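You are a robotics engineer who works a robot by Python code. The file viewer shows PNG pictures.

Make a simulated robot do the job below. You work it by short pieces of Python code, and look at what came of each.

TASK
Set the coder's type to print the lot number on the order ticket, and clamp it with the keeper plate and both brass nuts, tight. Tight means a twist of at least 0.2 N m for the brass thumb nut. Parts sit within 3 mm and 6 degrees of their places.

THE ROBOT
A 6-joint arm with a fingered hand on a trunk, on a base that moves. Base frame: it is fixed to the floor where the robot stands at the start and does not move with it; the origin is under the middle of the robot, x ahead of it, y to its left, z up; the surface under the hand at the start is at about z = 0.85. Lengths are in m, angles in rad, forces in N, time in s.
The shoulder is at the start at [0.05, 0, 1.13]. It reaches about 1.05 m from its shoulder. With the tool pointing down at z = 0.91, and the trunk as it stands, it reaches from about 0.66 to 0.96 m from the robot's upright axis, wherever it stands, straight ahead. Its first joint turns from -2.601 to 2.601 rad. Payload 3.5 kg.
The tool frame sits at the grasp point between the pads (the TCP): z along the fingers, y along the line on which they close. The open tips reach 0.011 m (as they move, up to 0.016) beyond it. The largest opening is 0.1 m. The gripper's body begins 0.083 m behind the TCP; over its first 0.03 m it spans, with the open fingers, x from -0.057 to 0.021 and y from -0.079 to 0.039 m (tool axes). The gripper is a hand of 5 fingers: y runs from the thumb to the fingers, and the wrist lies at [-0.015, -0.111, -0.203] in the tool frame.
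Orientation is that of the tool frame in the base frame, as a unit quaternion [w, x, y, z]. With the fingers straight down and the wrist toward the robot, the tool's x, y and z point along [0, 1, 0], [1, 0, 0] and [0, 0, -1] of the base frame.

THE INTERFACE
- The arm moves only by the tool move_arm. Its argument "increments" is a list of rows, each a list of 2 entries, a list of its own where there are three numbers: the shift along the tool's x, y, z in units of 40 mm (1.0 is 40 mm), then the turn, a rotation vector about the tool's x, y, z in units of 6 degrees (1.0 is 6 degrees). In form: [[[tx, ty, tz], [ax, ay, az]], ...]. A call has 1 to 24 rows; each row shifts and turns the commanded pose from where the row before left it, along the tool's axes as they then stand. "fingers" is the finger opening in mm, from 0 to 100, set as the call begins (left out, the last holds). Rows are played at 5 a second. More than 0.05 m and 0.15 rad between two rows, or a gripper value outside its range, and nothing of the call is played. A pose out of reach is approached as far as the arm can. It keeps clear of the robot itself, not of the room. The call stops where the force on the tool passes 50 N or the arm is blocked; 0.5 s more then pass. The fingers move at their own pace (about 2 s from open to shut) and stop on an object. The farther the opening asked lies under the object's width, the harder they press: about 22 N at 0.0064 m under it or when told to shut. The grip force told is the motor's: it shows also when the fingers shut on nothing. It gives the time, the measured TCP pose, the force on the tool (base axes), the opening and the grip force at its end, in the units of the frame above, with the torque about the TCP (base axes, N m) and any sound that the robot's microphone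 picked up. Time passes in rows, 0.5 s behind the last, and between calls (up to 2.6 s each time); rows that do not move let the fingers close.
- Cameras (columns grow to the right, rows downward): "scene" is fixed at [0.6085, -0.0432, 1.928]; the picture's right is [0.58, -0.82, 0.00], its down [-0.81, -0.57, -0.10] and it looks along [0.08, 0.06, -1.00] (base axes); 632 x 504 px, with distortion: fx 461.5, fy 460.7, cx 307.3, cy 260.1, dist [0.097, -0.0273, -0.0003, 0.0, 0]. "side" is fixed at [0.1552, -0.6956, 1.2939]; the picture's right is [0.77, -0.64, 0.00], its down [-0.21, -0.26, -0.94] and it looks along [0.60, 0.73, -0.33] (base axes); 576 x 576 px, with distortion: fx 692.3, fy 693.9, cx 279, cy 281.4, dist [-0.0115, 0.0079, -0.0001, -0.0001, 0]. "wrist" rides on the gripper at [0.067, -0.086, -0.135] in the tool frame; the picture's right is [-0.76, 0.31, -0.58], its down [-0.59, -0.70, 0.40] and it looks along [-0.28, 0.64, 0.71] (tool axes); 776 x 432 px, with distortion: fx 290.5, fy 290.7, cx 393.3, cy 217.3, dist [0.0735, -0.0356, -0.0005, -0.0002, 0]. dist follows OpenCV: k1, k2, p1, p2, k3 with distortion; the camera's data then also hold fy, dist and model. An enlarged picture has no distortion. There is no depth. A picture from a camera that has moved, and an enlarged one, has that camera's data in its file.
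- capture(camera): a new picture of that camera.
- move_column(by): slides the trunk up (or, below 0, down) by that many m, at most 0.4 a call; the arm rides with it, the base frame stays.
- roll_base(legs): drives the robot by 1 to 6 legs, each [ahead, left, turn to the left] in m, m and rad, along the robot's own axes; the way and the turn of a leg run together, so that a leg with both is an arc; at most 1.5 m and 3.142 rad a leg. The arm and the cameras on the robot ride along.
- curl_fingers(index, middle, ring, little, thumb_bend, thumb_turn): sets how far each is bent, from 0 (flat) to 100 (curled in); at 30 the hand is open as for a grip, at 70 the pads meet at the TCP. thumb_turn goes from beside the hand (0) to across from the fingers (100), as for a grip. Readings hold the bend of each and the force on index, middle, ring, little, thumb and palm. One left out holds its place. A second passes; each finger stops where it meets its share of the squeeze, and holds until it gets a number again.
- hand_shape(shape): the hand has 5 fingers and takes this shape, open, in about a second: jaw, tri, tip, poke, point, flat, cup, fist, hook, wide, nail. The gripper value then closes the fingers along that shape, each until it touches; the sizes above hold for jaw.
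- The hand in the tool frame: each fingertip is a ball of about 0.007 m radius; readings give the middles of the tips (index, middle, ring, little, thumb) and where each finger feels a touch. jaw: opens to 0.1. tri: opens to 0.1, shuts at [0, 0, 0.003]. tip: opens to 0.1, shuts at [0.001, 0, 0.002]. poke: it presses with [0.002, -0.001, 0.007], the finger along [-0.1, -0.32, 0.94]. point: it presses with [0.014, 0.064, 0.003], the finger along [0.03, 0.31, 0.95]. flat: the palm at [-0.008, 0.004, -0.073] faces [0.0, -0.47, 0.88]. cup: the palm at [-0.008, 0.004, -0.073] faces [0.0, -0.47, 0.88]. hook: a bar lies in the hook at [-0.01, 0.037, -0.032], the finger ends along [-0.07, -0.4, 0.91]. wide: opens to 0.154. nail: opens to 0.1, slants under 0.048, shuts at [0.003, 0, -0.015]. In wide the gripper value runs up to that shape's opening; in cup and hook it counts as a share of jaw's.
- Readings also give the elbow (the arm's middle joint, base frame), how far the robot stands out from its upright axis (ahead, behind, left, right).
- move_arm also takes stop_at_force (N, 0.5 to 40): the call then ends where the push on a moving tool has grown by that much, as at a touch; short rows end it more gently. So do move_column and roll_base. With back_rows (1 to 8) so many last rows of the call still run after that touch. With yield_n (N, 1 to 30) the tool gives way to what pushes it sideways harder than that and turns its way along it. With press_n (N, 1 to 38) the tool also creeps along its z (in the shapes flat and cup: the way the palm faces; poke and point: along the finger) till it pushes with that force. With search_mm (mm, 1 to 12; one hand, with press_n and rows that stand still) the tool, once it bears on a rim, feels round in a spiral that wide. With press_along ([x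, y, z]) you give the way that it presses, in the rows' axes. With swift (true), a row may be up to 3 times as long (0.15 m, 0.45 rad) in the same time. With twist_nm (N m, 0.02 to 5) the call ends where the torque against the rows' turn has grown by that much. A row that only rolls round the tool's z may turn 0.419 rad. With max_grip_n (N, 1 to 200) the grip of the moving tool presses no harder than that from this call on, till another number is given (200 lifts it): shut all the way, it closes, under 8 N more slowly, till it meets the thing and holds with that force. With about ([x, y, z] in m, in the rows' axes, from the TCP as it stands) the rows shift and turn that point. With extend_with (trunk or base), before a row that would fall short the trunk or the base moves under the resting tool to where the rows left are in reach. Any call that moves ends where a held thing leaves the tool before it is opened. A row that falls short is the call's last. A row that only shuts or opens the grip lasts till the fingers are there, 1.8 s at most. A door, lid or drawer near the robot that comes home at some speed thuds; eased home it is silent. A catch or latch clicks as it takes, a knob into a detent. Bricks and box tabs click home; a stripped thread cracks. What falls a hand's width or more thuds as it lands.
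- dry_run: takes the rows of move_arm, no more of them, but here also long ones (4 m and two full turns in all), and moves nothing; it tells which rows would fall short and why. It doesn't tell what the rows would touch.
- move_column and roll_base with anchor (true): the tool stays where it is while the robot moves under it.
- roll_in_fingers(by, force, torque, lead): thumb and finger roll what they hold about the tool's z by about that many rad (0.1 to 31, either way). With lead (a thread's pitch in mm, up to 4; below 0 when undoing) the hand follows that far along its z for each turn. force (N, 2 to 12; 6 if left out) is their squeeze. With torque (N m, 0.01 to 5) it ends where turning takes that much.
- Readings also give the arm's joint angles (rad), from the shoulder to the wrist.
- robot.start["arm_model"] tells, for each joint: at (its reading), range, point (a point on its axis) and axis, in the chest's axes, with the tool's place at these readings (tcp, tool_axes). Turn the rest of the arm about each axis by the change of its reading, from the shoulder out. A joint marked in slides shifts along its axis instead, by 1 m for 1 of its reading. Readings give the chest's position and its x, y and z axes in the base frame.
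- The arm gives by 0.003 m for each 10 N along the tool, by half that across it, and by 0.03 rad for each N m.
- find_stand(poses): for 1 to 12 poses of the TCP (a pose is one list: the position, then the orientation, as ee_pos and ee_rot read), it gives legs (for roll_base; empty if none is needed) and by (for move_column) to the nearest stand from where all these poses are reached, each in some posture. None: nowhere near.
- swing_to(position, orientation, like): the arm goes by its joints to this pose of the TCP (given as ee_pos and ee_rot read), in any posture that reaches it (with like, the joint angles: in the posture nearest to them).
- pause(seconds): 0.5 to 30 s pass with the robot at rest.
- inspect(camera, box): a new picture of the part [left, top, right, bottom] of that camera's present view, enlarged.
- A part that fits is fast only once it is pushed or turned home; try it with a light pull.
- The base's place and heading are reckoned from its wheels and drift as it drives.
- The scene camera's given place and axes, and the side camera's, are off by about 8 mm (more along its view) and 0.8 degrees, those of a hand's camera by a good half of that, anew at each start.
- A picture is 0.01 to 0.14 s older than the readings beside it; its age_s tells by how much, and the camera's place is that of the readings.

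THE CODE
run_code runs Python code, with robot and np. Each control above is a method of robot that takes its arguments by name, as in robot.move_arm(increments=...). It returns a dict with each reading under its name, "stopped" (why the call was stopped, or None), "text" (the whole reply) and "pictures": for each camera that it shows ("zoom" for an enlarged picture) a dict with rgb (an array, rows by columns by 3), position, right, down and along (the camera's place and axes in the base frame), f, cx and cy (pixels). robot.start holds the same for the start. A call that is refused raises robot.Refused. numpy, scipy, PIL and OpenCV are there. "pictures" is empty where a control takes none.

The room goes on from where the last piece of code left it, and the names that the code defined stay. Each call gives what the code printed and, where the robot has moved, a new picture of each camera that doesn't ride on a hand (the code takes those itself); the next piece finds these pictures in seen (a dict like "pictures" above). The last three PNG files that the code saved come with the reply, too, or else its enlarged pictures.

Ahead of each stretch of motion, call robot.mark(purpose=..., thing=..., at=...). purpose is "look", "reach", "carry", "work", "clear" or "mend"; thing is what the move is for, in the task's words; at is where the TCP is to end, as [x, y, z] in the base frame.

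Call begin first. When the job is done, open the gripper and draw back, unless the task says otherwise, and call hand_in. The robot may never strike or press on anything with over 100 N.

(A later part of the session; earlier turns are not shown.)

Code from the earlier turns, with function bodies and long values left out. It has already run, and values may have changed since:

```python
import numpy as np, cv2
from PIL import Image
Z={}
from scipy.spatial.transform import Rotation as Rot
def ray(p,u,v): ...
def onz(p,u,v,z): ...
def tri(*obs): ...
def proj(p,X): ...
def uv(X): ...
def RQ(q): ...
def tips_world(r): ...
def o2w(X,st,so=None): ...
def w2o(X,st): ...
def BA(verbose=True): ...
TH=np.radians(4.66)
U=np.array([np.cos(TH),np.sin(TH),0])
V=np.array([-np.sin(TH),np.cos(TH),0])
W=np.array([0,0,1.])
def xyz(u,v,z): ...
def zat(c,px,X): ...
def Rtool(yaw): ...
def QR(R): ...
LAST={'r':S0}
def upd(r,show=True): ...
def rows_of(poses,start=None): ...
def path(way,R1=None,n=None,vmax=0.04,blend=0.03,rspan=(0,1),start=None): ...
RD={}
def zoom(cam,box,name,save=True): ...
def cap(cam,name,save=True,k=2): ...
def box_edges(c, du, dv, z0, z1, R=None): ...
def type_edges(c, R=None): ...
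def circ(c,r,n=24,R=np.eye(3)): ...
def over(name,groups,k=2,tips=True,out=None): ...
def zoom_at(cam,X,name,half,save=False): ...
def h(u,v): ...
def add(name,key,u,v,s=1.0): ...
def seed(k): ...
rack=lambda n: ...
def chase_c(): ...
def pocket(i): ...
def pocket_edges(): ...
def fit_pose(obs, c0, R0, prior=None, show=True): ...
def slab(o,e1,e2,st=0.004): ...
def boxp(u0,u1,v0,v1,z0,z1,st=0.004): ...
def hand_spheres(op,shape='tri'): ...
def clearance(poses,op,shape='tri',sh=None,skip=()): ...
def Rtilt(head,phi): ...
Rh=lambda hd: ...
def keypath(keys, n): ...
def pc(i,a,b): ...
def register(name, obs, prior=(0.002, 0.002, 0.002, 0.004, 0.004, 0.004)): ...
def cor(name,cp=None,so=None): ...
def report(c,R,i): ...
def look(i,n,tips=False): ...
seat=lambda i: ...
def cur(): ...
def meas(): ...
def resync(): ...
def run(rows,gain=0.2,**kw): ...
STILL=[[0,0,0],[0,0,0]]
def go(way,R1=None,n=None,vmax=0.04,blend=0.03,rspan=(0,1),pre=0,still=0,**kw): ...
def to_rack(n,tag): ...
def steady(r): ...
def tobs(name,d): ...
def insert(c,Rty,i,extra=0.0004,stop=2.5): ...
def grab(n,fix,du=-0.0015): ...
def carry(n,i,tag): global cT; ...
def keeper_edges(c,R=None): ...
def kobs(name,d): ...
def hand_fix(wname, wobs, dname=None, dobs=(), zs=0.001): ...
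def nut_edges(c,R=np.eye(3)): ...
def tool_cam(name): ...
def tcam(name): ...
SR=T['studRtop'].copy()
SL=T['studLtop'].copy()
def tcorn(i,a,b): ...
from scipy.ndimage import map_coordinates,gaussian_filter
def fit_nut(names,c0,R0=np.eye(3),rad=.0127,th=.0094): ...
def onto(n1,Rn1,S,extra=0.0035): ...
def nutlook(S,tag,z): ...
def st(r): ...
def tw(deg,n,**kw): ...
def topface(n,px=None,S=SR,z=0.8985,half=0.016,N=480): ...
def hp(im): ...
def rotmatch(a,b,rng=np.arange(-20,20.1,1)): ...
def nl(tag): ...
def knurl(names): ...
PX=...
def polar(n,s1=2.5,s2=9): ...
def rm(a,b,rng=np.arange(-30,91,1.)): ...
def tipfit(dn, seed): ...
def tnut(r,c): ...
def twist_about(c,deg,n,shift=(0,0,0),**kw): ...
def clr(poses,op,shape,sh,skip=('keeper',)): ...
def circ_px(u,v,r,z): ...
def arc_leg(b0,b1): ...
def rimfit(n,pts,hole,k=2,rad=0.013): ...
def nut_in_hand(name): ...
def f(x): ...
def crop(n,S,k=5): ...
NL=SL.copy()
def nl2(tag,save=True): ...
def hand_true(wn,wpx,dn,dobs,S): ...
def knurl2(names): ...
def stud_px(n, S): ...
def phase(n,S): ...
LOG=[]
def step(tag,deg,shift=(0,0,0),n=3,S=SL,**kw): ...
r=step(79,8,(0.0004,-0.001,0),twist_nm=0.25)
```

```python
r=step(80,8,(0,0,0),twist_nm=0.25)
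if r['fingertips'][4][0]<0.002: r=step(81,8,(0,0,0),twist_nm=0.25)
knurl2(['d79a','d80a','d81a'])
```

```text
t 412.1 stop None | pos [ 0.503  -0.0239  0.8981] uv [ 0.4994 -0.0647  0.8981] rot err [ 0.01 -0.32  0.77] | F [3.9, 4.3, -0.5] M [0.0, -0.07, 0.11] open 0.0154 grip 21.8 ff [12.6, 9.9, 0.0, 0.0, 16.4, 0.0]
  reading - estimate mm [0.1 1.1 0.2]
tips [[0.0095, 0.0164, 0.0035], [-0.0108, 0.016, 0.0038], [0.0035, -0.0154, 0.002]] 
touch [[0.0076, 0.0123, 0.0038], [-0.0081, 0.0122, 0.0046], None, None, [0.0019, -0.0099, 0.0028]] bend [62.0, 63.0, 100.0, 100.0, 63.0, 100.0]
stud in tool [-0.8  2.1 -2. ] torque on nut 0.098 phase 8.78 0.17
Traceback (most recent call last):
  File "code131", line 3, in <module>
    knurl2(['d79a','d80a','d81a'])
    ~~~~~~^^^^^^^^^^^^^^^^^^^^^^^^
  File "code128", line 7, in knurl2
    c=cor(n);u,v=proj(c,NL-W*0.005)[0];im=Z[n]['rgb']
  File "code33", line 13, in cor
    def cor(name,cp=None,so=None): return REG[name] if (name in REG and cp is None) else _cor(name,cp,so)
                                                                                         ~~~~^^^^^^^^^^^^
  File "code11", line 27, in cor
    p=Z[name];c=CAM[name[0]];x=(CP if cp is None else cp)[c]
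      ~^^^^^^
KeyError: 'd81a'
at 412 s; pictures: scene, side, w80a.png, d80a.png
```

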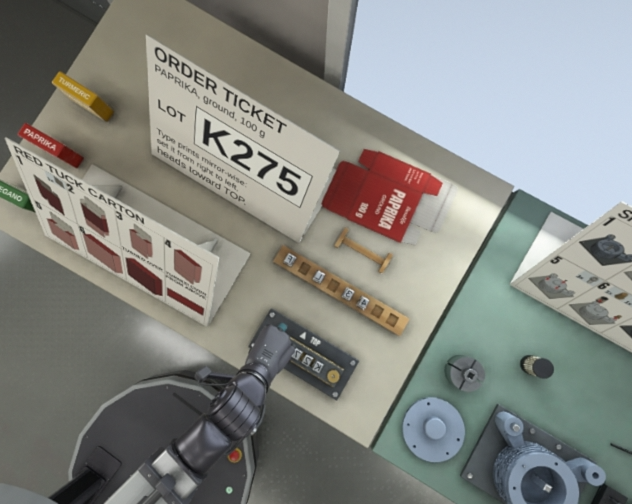

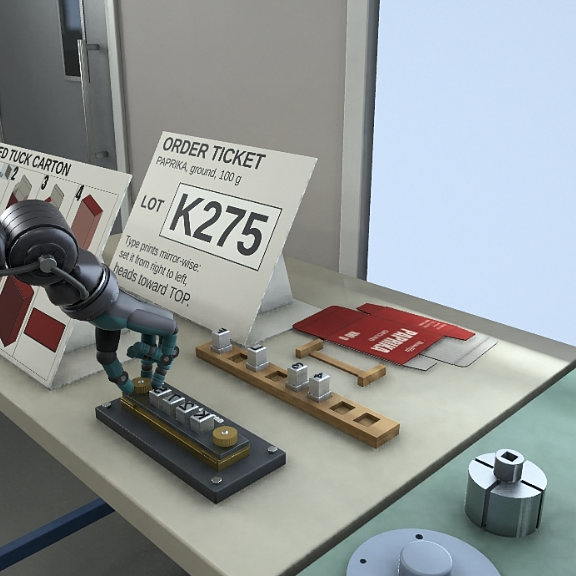

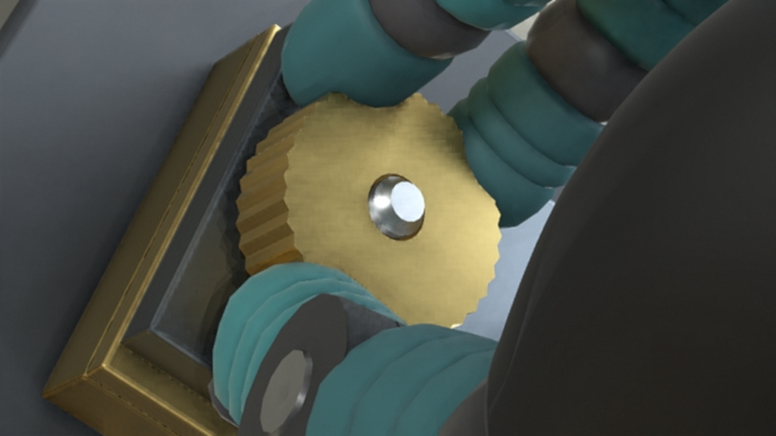

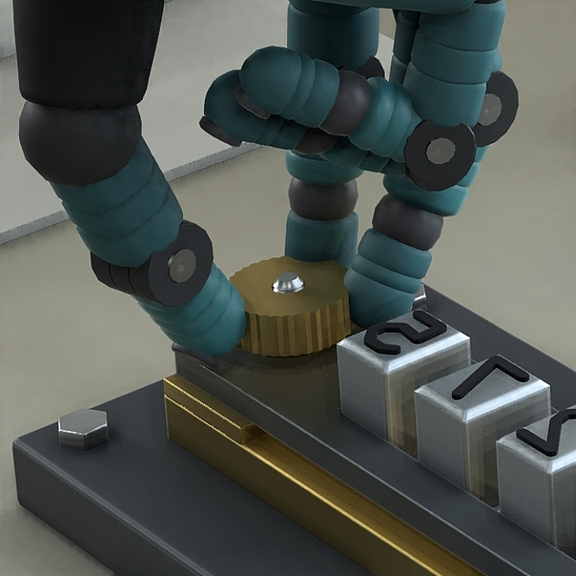

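```python
def table(tags,S):
    for t in tags:
        n=f'w{t}a';r=RD[n];px=PX.get(n) or stud_px(n,S);c=onz(tcam(n),*px,-0.002)
        hd=np.degrees(Rot.from_matrix(RQ(r['ee_rot'])@Rtool(TH).T).as_rotvec()[2])
        out=[]
        for i in(0,1,4):
            a=np.array(r['fingertips'][i][:2])-c[:2];b=np.array(r['touch'][i][:2])-c[:2] if r.get('touch') and r['touch'][i] else a
            f=lambda a:(np.degrees(np.arctan2(-a[0],a[1]))-hd+(90 if i<4 else -90))%360
            out.append((round(f(a)),round(f(b)),round(1000*np.linalg.norm(a),1)))
        try: ph=phase(n,S)[0]
        except Exception: ph=None
        print(t,r['time_s'],'hand cw',round(-hd,1),'phase',ph,'tq',tnut(r,c),'idx/mid/thumb (tip,touch,rad)',out,'ff',[r['finger forces'][i] for i in(0,1,4)],'grip',r['gripper_force'],'op',r['opening'])
table((48,49,50,51,52,53,54),SR);print();table((60,61,62,63,64),SR);print();table((77,78,79,80),SL)
knurl2(['d78a','d79a','d80a'])
```

```text
48 259.1 hand cw -14.0 phase 2.58 tq 0.029 idx/mid/thumb (tip,touch,rad) [(48, 47, np.float64(17.0)), (112, 116, np.float64(16.2)), (73, 76, np.float64(17.6))] ff [6.4, 6.1, 14.1] grip 18.8 op 0.0179
49 260.4 hand cw -6.1 phase 3.75 tq 0.107 idx/mid/thumb (tip,touch,rad) [(56, 49, np.float64(17.1)), (120, 113, np.float64(16.4)), (75, 78, np.float64(17.1))] ff [9.1, 8.3, 17.7] grip 22.3 op 0.0155
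50 261.3 hand cw 2.7 phase 3.03 tq 0.126 idx/mid/thumb (tip,touch,rad) [(66, 67, np.float64(16.8)), (124, 119, np.float64(16.3)), (80, 85, np.float64(17.4))] ff [10.4, 10.1, 21.5] grip 22.3 op 0.0149
51 262.8 hand cw 13.4 phase 4.73 tq 0.217 idx/mid/thumb (tip,touch,rad) [(69, 67, np.float64(17.4)), (140, 140, np.float64(17.7)), (115, 115, np.float64(17.2))] ff [9.8, 9.8, 20.6] grip 21.9 op 0.0143
52 263.8 hand cw 20.5 phase 6.47 tq 0.222 idx/mid/thumb (tip,touch,rad) [(75, 73, np.float64(17.2)), (144, 144, np.float64(17.4)), (112, 119, np.float64(17.3))] ff [11.3, 10.2, 21.0] grip 22.4 op 0.0146
53 264.9 hand cw 29.6 phase 9.68 tq 0.22 idx/mid/thumb (tip,touch,rad) [(81, 84, np.float64(17.0)), (154, 148, np.float64(17.6)), (117, 120, np.float64(18.0))] ff [12.7, 11.1, 21.0] grip 21.5 op 0.0148
54 266.0 hand cw 41.8 phase 0.17 tq 0.184 idx/mid/thumb (tip,touch,rad) [(89, 91, np.float64(17.5)), (156, 152, np.float64(17.6)), (148, 152, np.float64(16.9))] ff [13.1, 13.7, 19.1] grip 21.8 op 0.0157

60 283.7 hand cw -13.3 phase 9.39 tq -0.01 idx/mid/thumb (tip,touch,rad) [(41, 45, np.float64(16.9)), (109, 111, np.float64(15.9)), (78, 76, np.float64(15.7))] ff [12.3, 10.7, 20.4] grip 21.8 op 0.0153
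61 284.9 hand cw -0.6 phase 9.64 tq 0.134 idx/mid/thumb (tip,touch,rad) [(51, 50, np.float64(17.1)), (113, 114, np.float64(17.3)), (77, 82, np.float64(16.6))] ff [14.5, 15.0, 18.9] grip 22.1 op 0.0133
62 285.9 hand cw 6.6 phase 2.23 tq 0.191 idx/mid/thumb (tip,touch,rad) [(56, 58, np.float64(16.5)), (134, 128, np.float64(16.4)), (88, 91, np.float64(17.0))] ff [18.5, 12.1, 19.4] grip 22.2 op 0.013
63 286.9 hand cw 15.7 phase 6.78 tq 0.225 idx/mid/thumb (tip,touch,rad) [(78, 77, np.float64(16.7)), (144, 143, np.float64(16.3)), (97, 105, np.float64(17.3))] ff [18.0, 13.2, 19.9] grip 21.9 op 0.0149
64 288.4 hand cw 29.6 phase 6.92 tq 0.102 idx/mid/thumb (tip,touch,rad) [(78, 75, np.float64(17.0)), (147, 147, np.float64(16.4)), (154, 160, np.float64(17.6))] ff [15.1, 14.8, 16.2] grip 22.2 op 0.0151

77 409.0 hand cw -24.3 phase 0.55 tq 0.078 idx/mid/thumb (tip,touch,rad) [(32, 36, np.float64(16.8)), (98, 98, np.float64(16.4)), (67, 68, np.float64(16.6))] ff [13.8, 10.4, 19.9] grip 22.3 op 0.0148
78 410.1 hand cw -16.5 phase 1.3 tq 0.094 idx/mid/thumb (tip,touch,rad) [(38, 39, np.float64(16.9)), (102, 100, np.float64(17.0)), (71, 71, np.float64(16.6))] ff [16.3, 12.2, 20.4] grip 22.6 op 0.0143
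79 411.1 hand cw -8.7 phase 7.56 tq 0.162 idx/mid/thumb (tip,touch,rad) [(43, 46, np.float64(16.3)), (112, 111, np.float64(16.4)), (78, 80, np.float64(17.5))] ff [19.7, 13.2, 19.6] grip 21.9 op 0.0142
80 412.1 hand cw -0.8 phase 8.78 tq 0.098 idx/mid/thumb (tip,touch,rad) [(53, 50, np.float64(17.6)), (125, 125, np.float64(17.1)), (103, 102, np.float64(18.1))] ff [12.6, 9.9, 16.4] grip 21.8 op 0.0154
at 412 s; pictures: knurl.png
```

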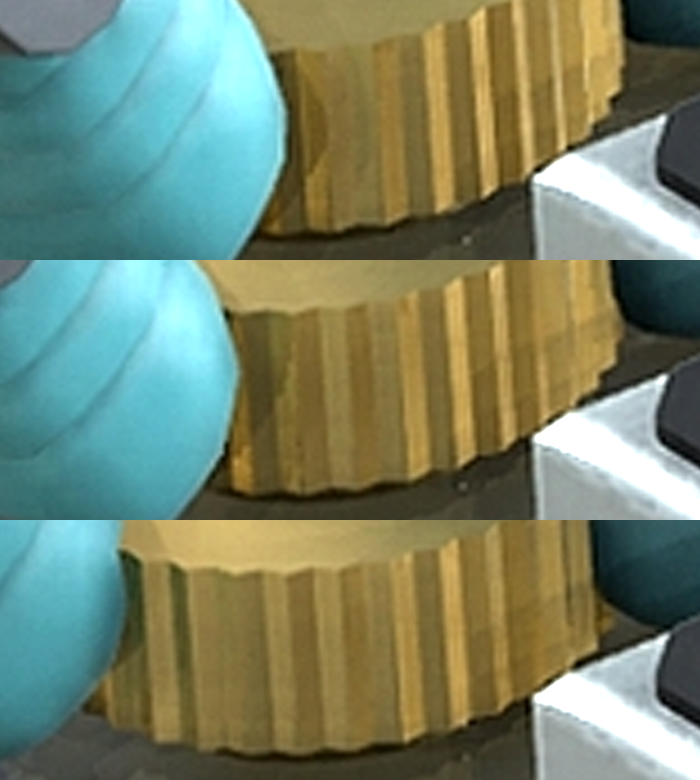

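```python
def share(r,c):
    R=RQ(r['ee_rot']);F=R.T@np.array(r['ft_force']);M=[];b=F[:2].copy()
    for i in(0,1,4):
        n=np.array(r['fingertips'][i][:2])-c[:2];n/=np.linalg.norm(n);b-=n*r['finger forces'][i];M.append([n[1],-n[0],1])
    T_=np.linalg.solve(np.array(M).T,np.r_[b,tnut(r,c)/0.0125]);print('F tool',F.round(1),'tangential idx/mid/thumb',T_.round(1))
r=step(81,8,(-0.002,-0.001,0),twist_nm=0.25);share(r,LOG[-1]['c'])
knurl2(['d79a','d80a','d81a'])
```

```text
t 413.3 stop None | pos [ 0.5027 -0.0243  0.898 ] uv [ 0.4991 -0.0651  0.898 ] rot err [-0.14 -0.65 -6.93] | F [5.8, 7.5, 0.5] M [0.04, -0.07, 0.13] open 0.0142 grip 21.9 ff [14.1, 10.5, 0.0, 0.0, 16.9, 0.0]
  reading - estimate mm [0.7 2.1 0.1]
tips [[0.0104, 0.0158, 0.0031], [-0.0108, 0.016, 0.0038], [0.0018, -0.0152, 0.0023]] 
touch [[0.0088, 0.0122, 0.0042], [-0.0086, 0.0125, 0.004], None, None, [0.0016, -0.0099, 0.0027]] bend [62.0, 63.0, 100.0, 100.0, 63.0, 100.0]
stud in tool [-0.1  2.5 -2. ] torque on nut 0.11 phase 8.95 0.18
F tool [ 7.7  5.5 -0.5] tangential idx/mid/thumb [1.  6.1 1.8]
at 413 s; pictures: scene, side, w81a.png, d81a.png, knurl.png
```

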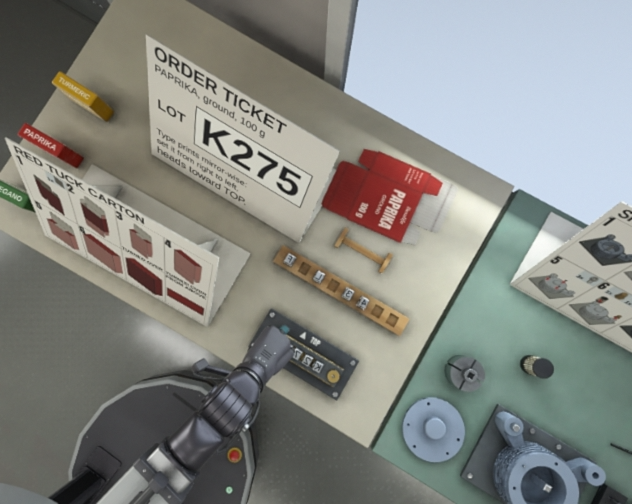

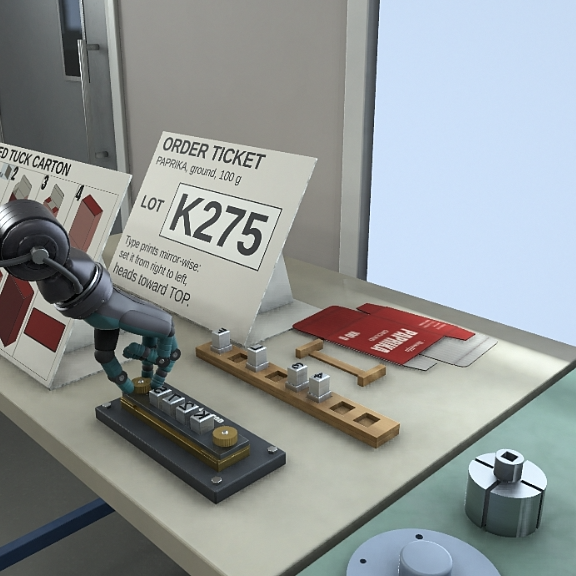

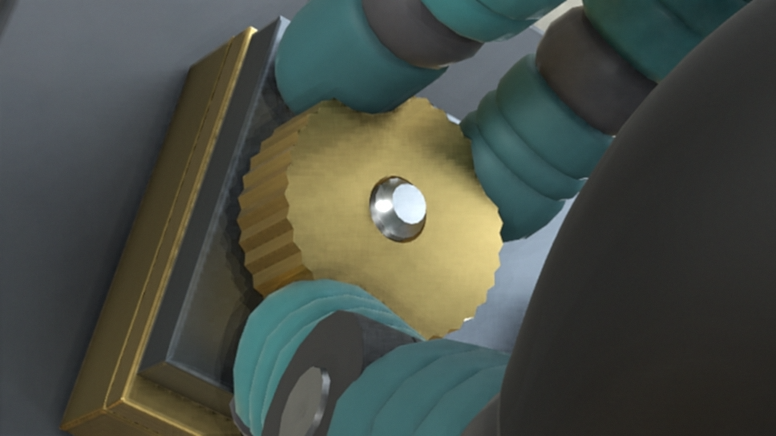

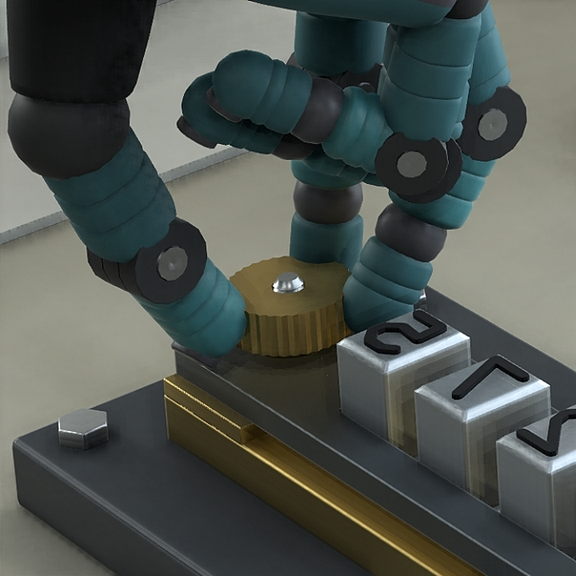

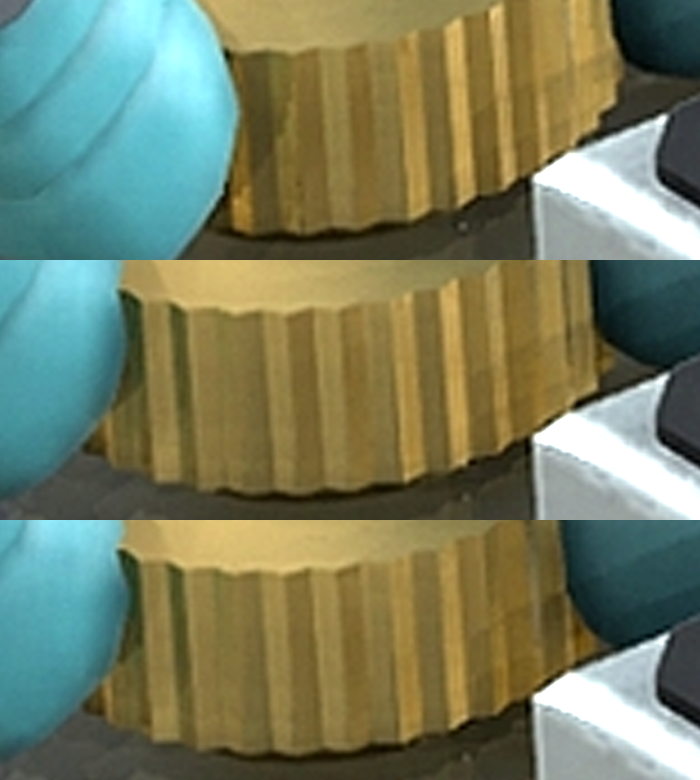

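```python
r=step(82,8,(0.001,-0.0045,0),n=4,twist_nm=0.3);share(r,LOG[-1]['c'])
knurl2(['d80a','d81a','d82a'])
```

```text
t 414.6 stop None | pos [ 0.5022 -0.0254  0.8971] uv [ 0.4985 -0.0661  0.8971] rot err [ -0.15  -0.33 -15.46] | F [11.0, 2.1, -0.4] M [0.01, -0.08, 0.0] open 0.0132 grip 21.6 ff [23.6, 21.9, 0.1, 0.0, 15.0, 0.0]
  reading - estimate mm [ 4.1 -1.5 -0.8]
tips [[0.0115, 0.0159, 0.0042], [-0.0089, 0.0159, 0.0034], [-0.0002, -0.0137, 0.0018]] 
touch [[0.0092, 0.0145, 0.0044], [-0.0063, 0.0143, 0.0042], None, None, [0.0006, -0.0092, 0.0008]] bend [61.0, 62.0, 100.0, 100.0, 65.0, 100.0]
stud in tool [ 1.4  3.1 -2. ] torque on nut 0.001 phase 8.47 0.17
F tool [ 4.1 10.4  0.5] tangential idx/mid/thumb [ 9.3 -6.7 -2.5]
at 415 s; pictures: scene, side, w82a.png, d82a.png, knurl.png
```

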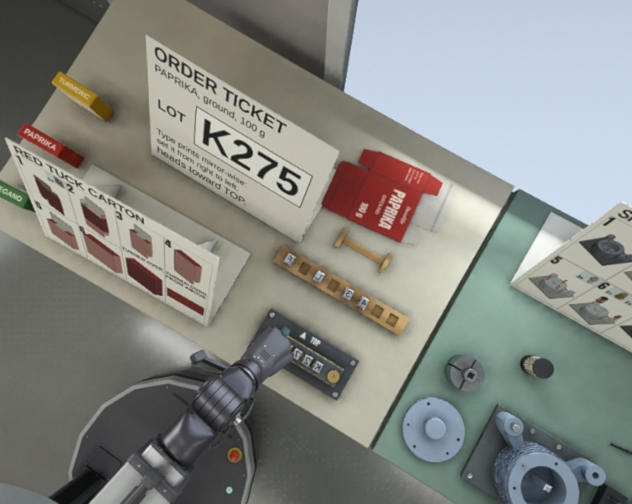

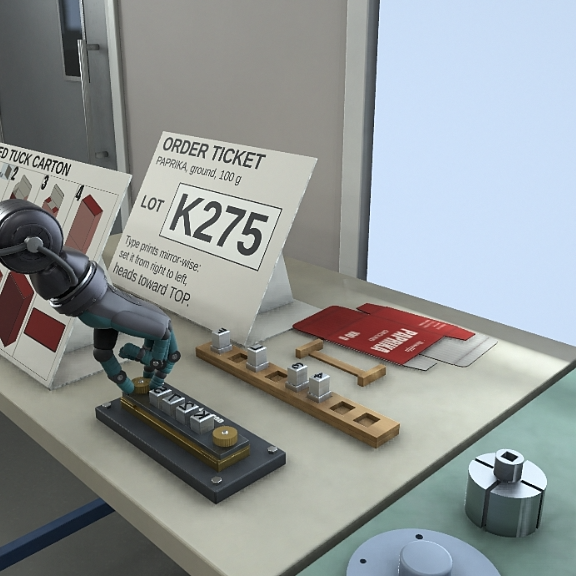

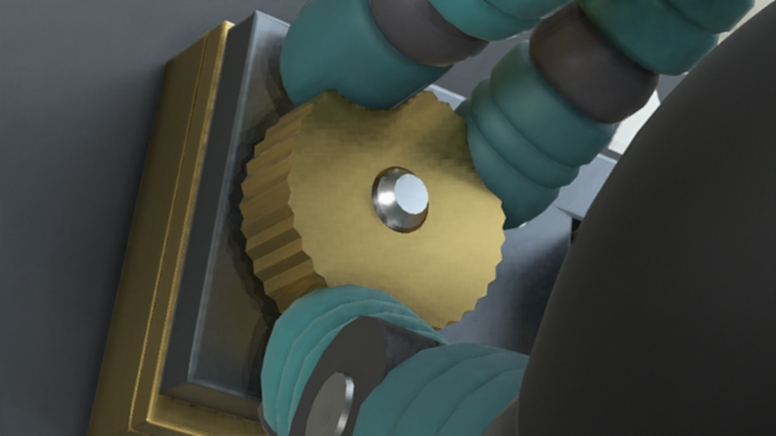

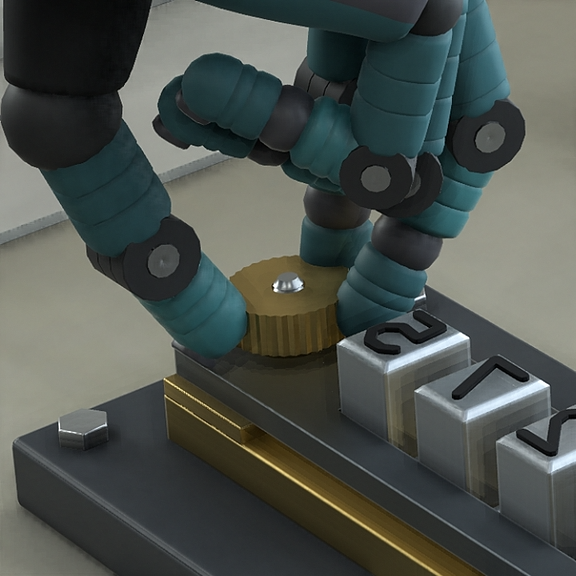

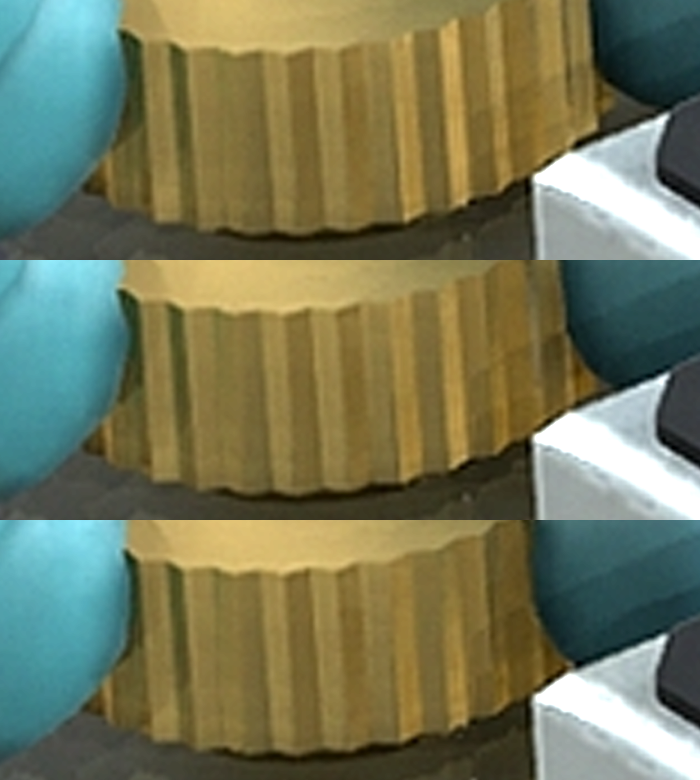

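```python
r=step(83,9,(0.0015,0,0),n=4,twist_nm=0.22,still=0);share(r,LOG[-1]['c']);print(r['text'].splitlines()[-1])
knurl2(['d81a','d82a','d83a'])
```

```text
t 415.9 stop None | pos [ 0.5011 -0.0246  0.8989] uv [ 0.4974 -0.0652  0.8989] rot err [ -0.39  -0.42 -24.36] | F [10.9, -1.3, 0.1] M [-0.03, -0.14, 0.15] open 0.0145 grip 21.9 ff [24.1, 21.5, 0.0, 0.0, 15.6, 0.1]
  reading - estimate mm [ 1.8 -2.2  1.2]
tips [[0.0111, 0.0152, 0.0041], [-0.0081, 0.0177, 0.0047], [-0.0019, -0.0132, 0.0011]] 
touch [[0.0096, 0.0139, 0.0025], [-0.0055, 0.016, 0.0052], None, None, [-0.0005, -0.0092, 0.0027]] bend [61.0, 61.0, 100.0, 100.0, 65.0, 100.0]
stud in tool [ 0.6  3.7 -2. ] torque on nut 0.148 phase 9.57 0.17
F tool [ 2.4 10.7 -0. ] tangential idx/mid/thumb [11.9 -4.9  4.8]
chest axes: [[0.9999, -0.0169, -0.0003], [0.0169, 0.9999, -0.0005], [0.0003, 0.0005, 1.0]]
at 416 s; pictures: scene, side, w83a.png, d83a.png, knurl.png
```

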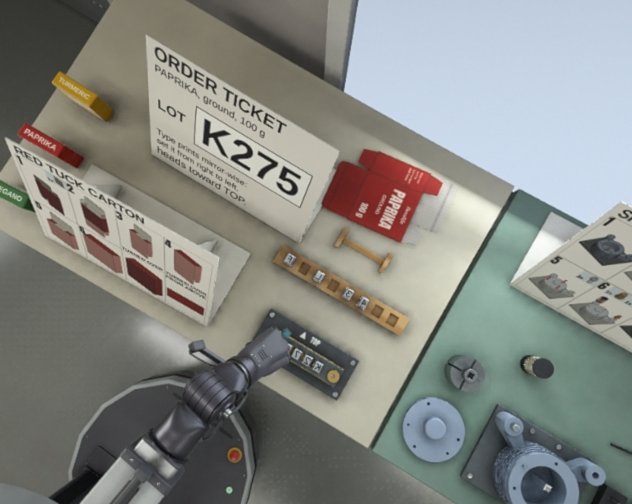

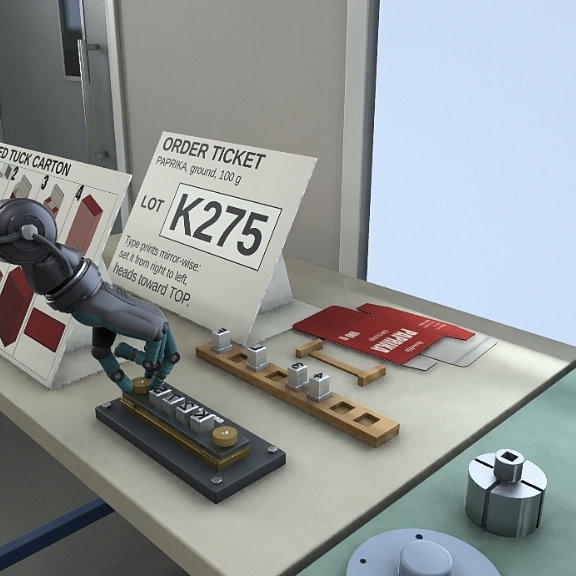

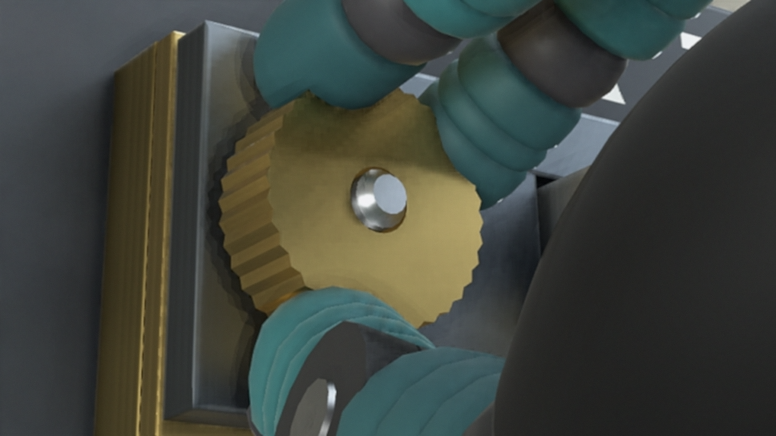

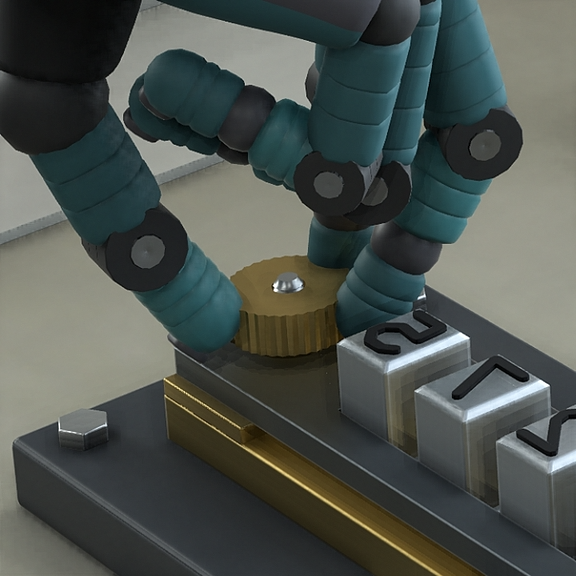

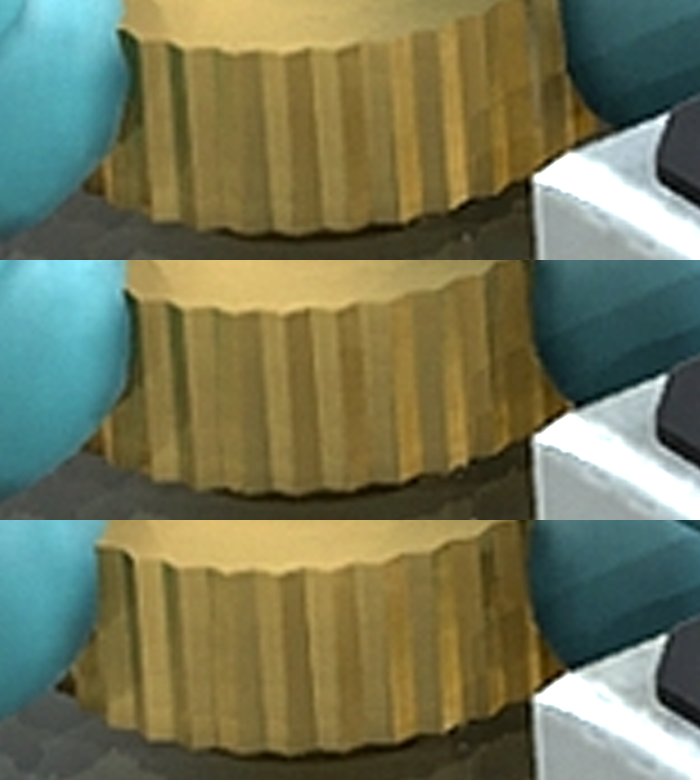

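```python
r=step(84,8,(0.0,0,0),n=3,twist_nm=0.15,still=0);share(r,LOG[-1]['c']);print(r['text'].splitlines()[-1])
knurl2(['d82a','d83a','d84a'])
```

```text
t 417.0 stop None | pos [ 0.5007 -0.0247  0.897 ] uv [ 0.497  -0.0653  0.897 ] rot err [ -0.14  -0.5  -32.4 ] | F [7.5, -8.7, -0.7] M [0.02, -0.06, 0.06] open 0.0156 grip 22.2 ff [16.0, 9.5, 0.0, 0.1, 14.0, 0.1]
  reading - estimate mm [ 0.9 -2.4 -1. ]
tips [[0.0054, 0.0203, 0.0044], [-0.0096, 0.0141, 0.0024], [0.0032, -0.0138, 0.0019]] 
touch [[0.0061, 0.016, 0.0036], [-0.0062, 0.0113, 0.003], None, None, [0.0042, -0.0089, 0.0019]] bend [57.0, 65.0, 100.0, 100.0, 64.0, 100.0]
stud in tool [ 3.   3.6 -2. ] torque on nut 0.107 phase 7.93 0.16
F tool [-4.2 10.7  0.8] tangential idx/mid/thumb [1.4 3.9 3.2]
chest axes: [[0.9999, -0.0171, -0.0001], [0.0171, 0.9999, 0.0], [0.0001, 0.0, 1.0]]
at 417 s; pictures: scene, side, w84a.png, d84a.png, knurl.png
```

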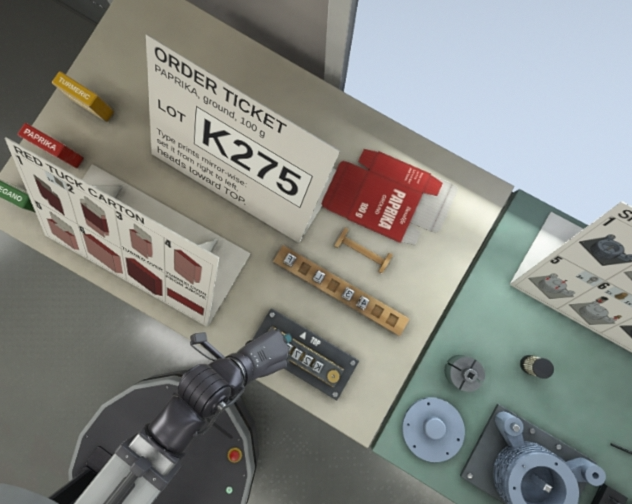

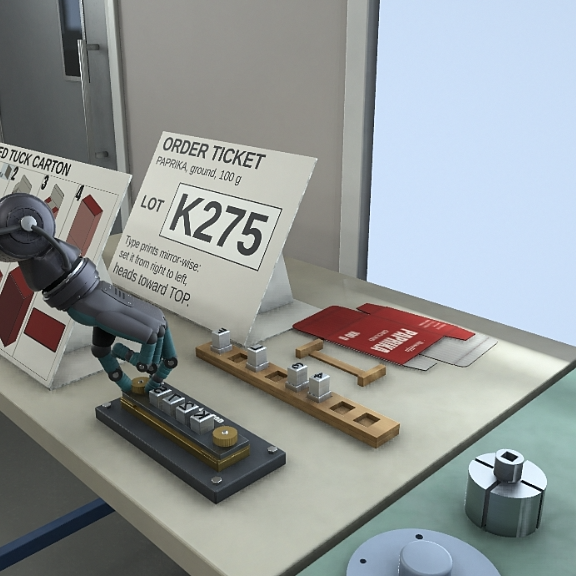

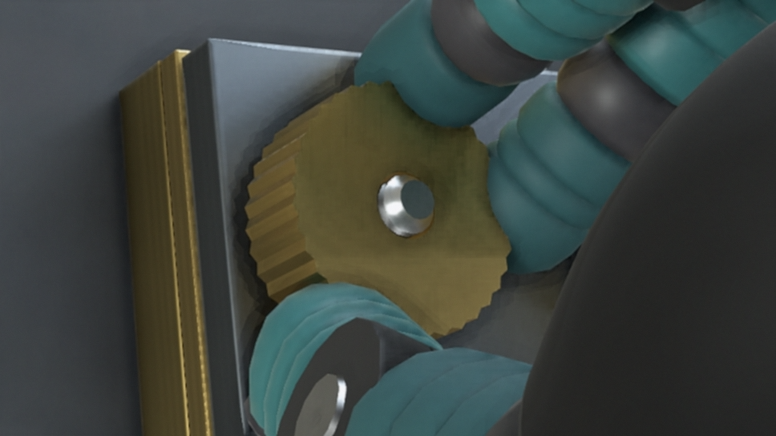

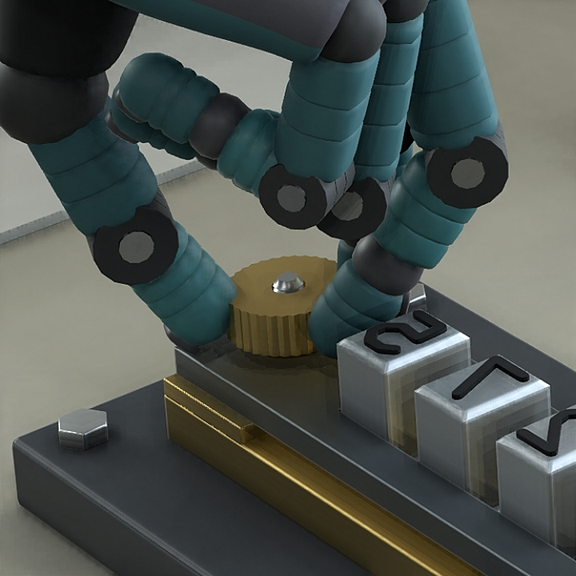

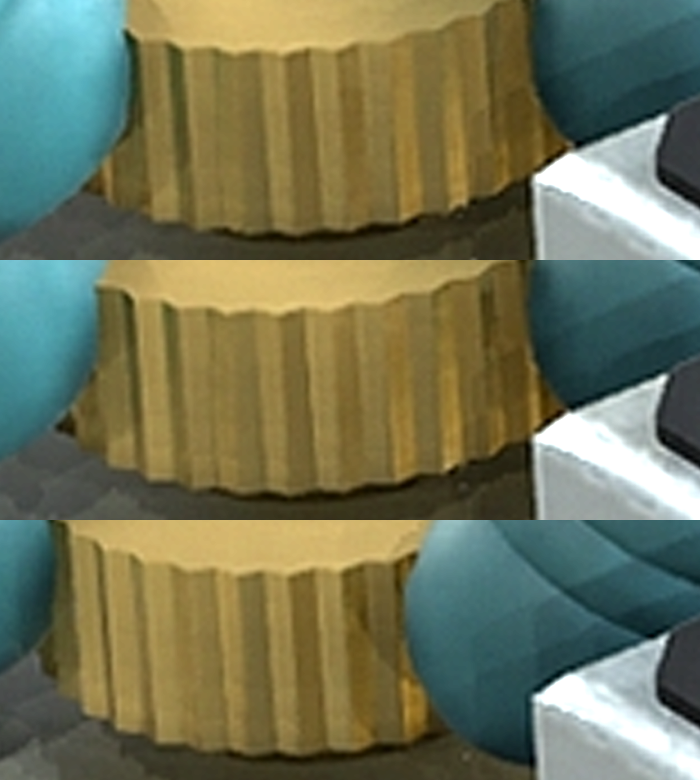

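```python
def regrip(tag,head,S=SL,want=(0.001,0.0005),op=35,dz=0.0):
    r=LAST['r'];c=LOG[-1]['c'];p,R=cur();F=R.T@np.array(r['ft_force'])
    cc=c+F*0.00028;cc[2]=0;axis=p+R@cc
    h0=np.degrees(Rot.from_matrix(R@Rtool(TH).T).as_rotvec()[2]);n=int(abs(head-h0)/7.5)+2;P=[]
    t=(np.arange(n)+.5)/n;w=np.minimum(1,np.minimum(t,1-t)/.2*.7+.3);s=np.cumsum(w)/w.sum()
    for f in s:
        Q=R@Rot.from_rotvec([0,0,-np.radians(head-h0)*f]).as_matrix();g_=min(1,f*3)
        off=cc*(1-g_)+np.array([*want,0])*g_
        P.append((axis-Q@off+W*(0.002*np.sin(np.pi*f)+dz*f),Q))
    r=run([STILL]+rows_of(P),fingers=op,gain=0);nl2(tag)
    ph,amp,px=phase(f'w{tag}a',S);c=onz(tcam(f'w{tag}a'),*px,-0.002)
    LOG.append(dict(tag=tag,c=c,t=tnut(r,c),ph=ph));print('stud in tool',(1000*c).round(1),'phase',ph,amp,px);return r
r=regrip(85,24)
```

```text
t 421.2 stop None | pos [ 0.504  -0.0245  0.8983] uv [ 0.5003 -0.0654  0.8983] rot err [-0.48 -0.35 23.75] | F [-0.2, 0.3, 0.1] M [-0.01, 0.0, 0.02] open 0.0376 grip 0.0 ff [0.1, 0.1, 0.1, 0.1, 0.1, 0.0]
  reading - estimate mm [-2.5  1.1  0.5]
stud in tool [-0.8  1.6 -2. ] phase 6.23 0.17 (np.float64(404.5), np.float64(201.64))
at 421 s; pictures: scene, side, w85a.png, d85a.png
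```

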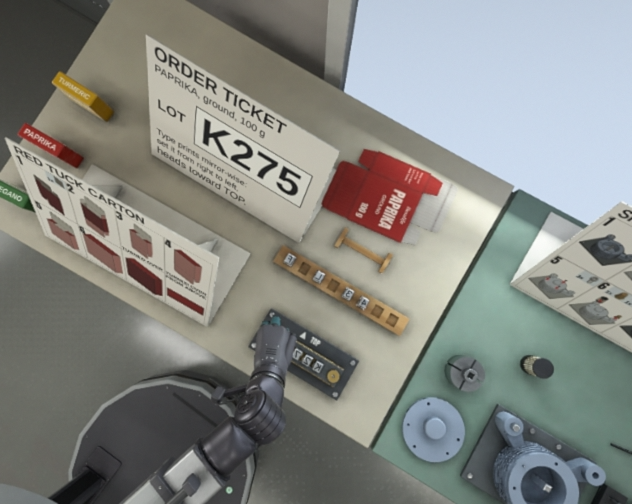

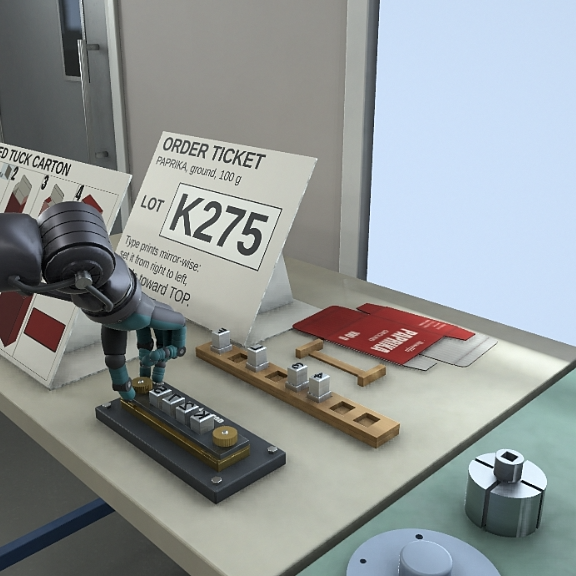

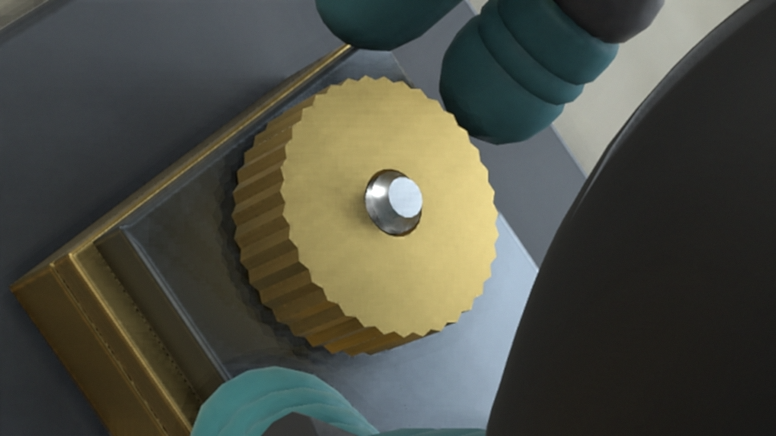

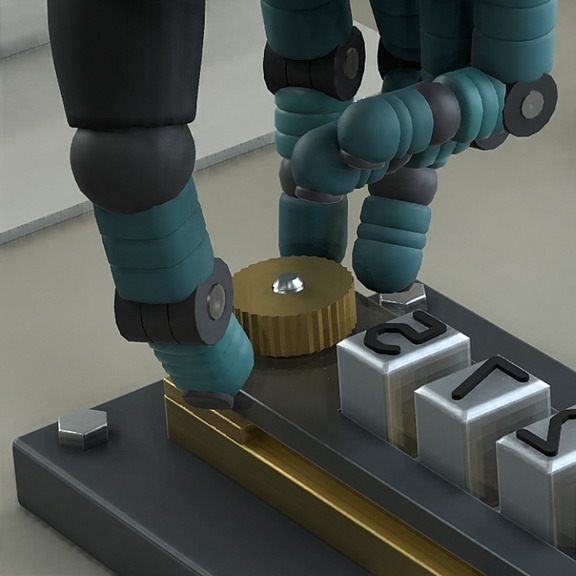

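```python
c=hand_true('w85a',(405,197),'d85a',[([-0.0085,0.0255,0.004],(388,259))],SL)
knurl2(['d83a','d84a','d85a'])
table((77,78,79,80,81,82,83,84),SL)
```

```text
w85a TCP uv [ 0.4933 -0.0628  0.8983] stud in tool [-0.52  1.9  -2.22] [-0.3  0.2 -0.7  0.8]
77 409.0 hand cw -24.3 phase 0.55 tq 0.078 idx/mid/thumb (tip,touch,rad) [(32, 36, np.float64(16.8)), (98, 98, np.float64(16.4)), (67, 68, np.float64(16.6))] ff [13.8, 10.4, 19.9] grip 22.3 op 0.0148
78 410.1 hand cw -16.5 phase 1.3 tq 0.094 idx/mid/thumb (tip,touch,rad) [(38, 39, np.float64(16.9)), (102, 100, np.float64(17.0)), (71, 71, np.float64(16.6))] ff [16.3, 12.2, 20.4] grip 22.6 op 0.0143
79 411.1 hand cw -8.7 phase 7.56 tq 0.162 idx/mid/thumb (tip,touch,rad) [(43, 46, np.float64(16.3)), (112, 111, np.float64(16.4)), (78, 80, np.float64(17.5))] ff [19.7, 13.2, 19.6] grip 21.9 op 0.0142
80 412.1 hand cw -0.8 phase 8.78 tq 0.098 idx/mid/thumb (tip,touch,rad) [(53, 50, np.float64(17.6)), (125, 125, np.float64(17.1)), (103, 102, np.float64(18.1))] ff [12.6, 9.9, 16.4] grip 21.8 op 0.0154
81 413.3 hand cw 6.9 phase 8.95 tq 0.11 idx/mid/thumb (tip,touch,rad) [(59, 55, np.float64(16.9)), (135, 137, np.float64(17.3)), (103, 105, np.float64(17.8))] ff [14.1, 10.5, 16.9] grip 21.9 op 0.0142
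82 414.6 hand cw 15.5 phase 8.47 tq 0.001 idx/mid/thumb (tip,touch,rad) [(67, 71, np.float64(16.3)), (144, 140, np.float64(16.4)), (100, 102, np.float64(16.9))] ff [23.6, 21.9, 15.0] grip 21.6 op 0.0132
83 415.9 hand cw 24.4 phase 9.57 tq 0.148 idx/mid/thumb (tip,touch,rad) [(72, 73, np.float64(15.5)), (146, 141, np.float64(16.5)), (106, 109, np.float64(17.1))] ff [24.1, 21.5, 15.6] grip 21.9 op 0.0145
84 417.0 hand cw 32.4 phase 7.93 tq 0.107 idx/mid/thumb (tip,touch,rad) [(114, 108, np.float64(16.9)), (173, 172, np.float64(16.4)), (123, 128, np.float64(17.4))] ff [16.0, 9.5, 14.0] grip 22.2 op 0.0156
at 421 s; pictures: knurl.png
```

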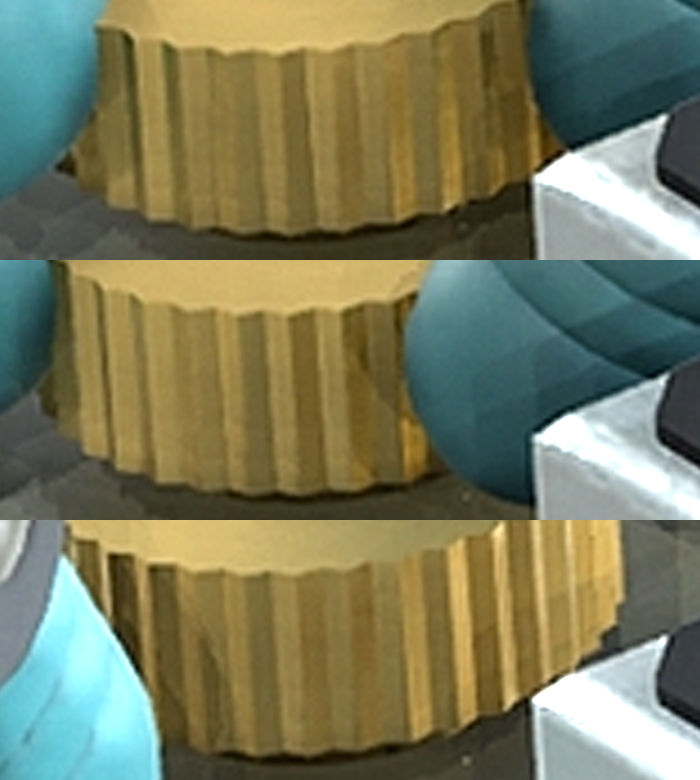

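```python
r=run([[[-0.0016/0.04,0,-0.0003/0.04],[0,0,0]]],gain=0)
r=run([STILL]*4,fingers=0,gain=0);st(r)
LOG[-1]['c']=np.array([0.001,0.0019,0])
r=step(86,12,(0,-0.0015,0),n=4,twist_nm=0.3,still=0,gain=0);share(r,LOG[-1]['c'])
table((86,),SL)
```

```text
t 421.9 stop None | pos [ 0.5043 -0.0267  0.8971] uv [ 0.5005 -0.0676  0.8971] rot err [ 0.08 -0.08 23.75] | F [0.8, -1.1, -0.2] M [0.0, 0.0, -0.02] open 0.0376 grip 0.0 ff [0.0, 0.0, 0.0, 0.0, 0.0, 0.0]
  reading - estimate mm [-3.   0.4 -1. ]
t 424.2 stop None | pos [ 0.5044 -0.027   0.897 ] uv [ 0.5005 -0.0679  0.897 ] rot err [ 0.08 -0.08 23.75] | F [-0.2, -1.7, 0.0] M [0.0, 0.03, 0.05] open 0.0208 grip 15.3 ff [7.2, 5.5, 0.1, 0.1, 13.5, 0.0]
  reading - estimate mm [-2.9  0.1 -1.1]
tips [[0.0091, 0.018, 0.0051], [-0.0098, 0.0167, 0.0031], [0.0001, -0.0152, 0.002]] 
touch [[0.0078, 0.0139, 0.0025], [-0.006, 0.0117, 0.0035], None, None, [0.0011, -0.0103, 0.0018]] bend [62.0, 64.0, 100.0, 100.0, 63.0, 100.0]
t 425.5 stop None | pos [ 0.5035 -0.0282  0.897 ] uv [ 0.4995 -0.069   0.897 ] rot err [ 0.01 -0.32 12.08] | F [1.5, 1.0, -0.2] M [0.01, -0.01, 0.05] open 0.0187 grip 21.7 ff [11.3, 9.6, 0.1, 0.0, 17.5, 0.0]
  reading - estimate mm [-2.2 -0.9 -1.1]
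tips [[0.0103, 0.0175, 0.0033], [-0.0088, 0.0157, 0.0035], [-0.0032, -0.0138, 0.001]] 
touch [[0.0088, 0.0139, 0.0036], [-0.0064, 0.012, 0.0031], None, None, [-0.0008, -0.0096, 0.0012]] bend [63.0, 64.0, 100.0, 100.0, 65.0, 100.0]
stud in tool [ 1.5  2.9 -2. ] torque on nut 0.051 phase 7.09 0.17
F tool [0.5 1.7 0.2] tangential idx/mid/thumb [ 1.4  4.  -1.3]
86 425.5 hand cw -12.1 phase 7.09 tq 0.051 idx/mid/thumb (tip,touch,rad) [(47, 44, np.float64(17.0)), (117, 119, np.float64(16.4)), (62, 67, np.float64(17.4))] ff [11.3, 9.6, 17.5] grip 21.7 op 0.0187
at 425 s; pictures: scene, side, w86a.png, d86a.png
```

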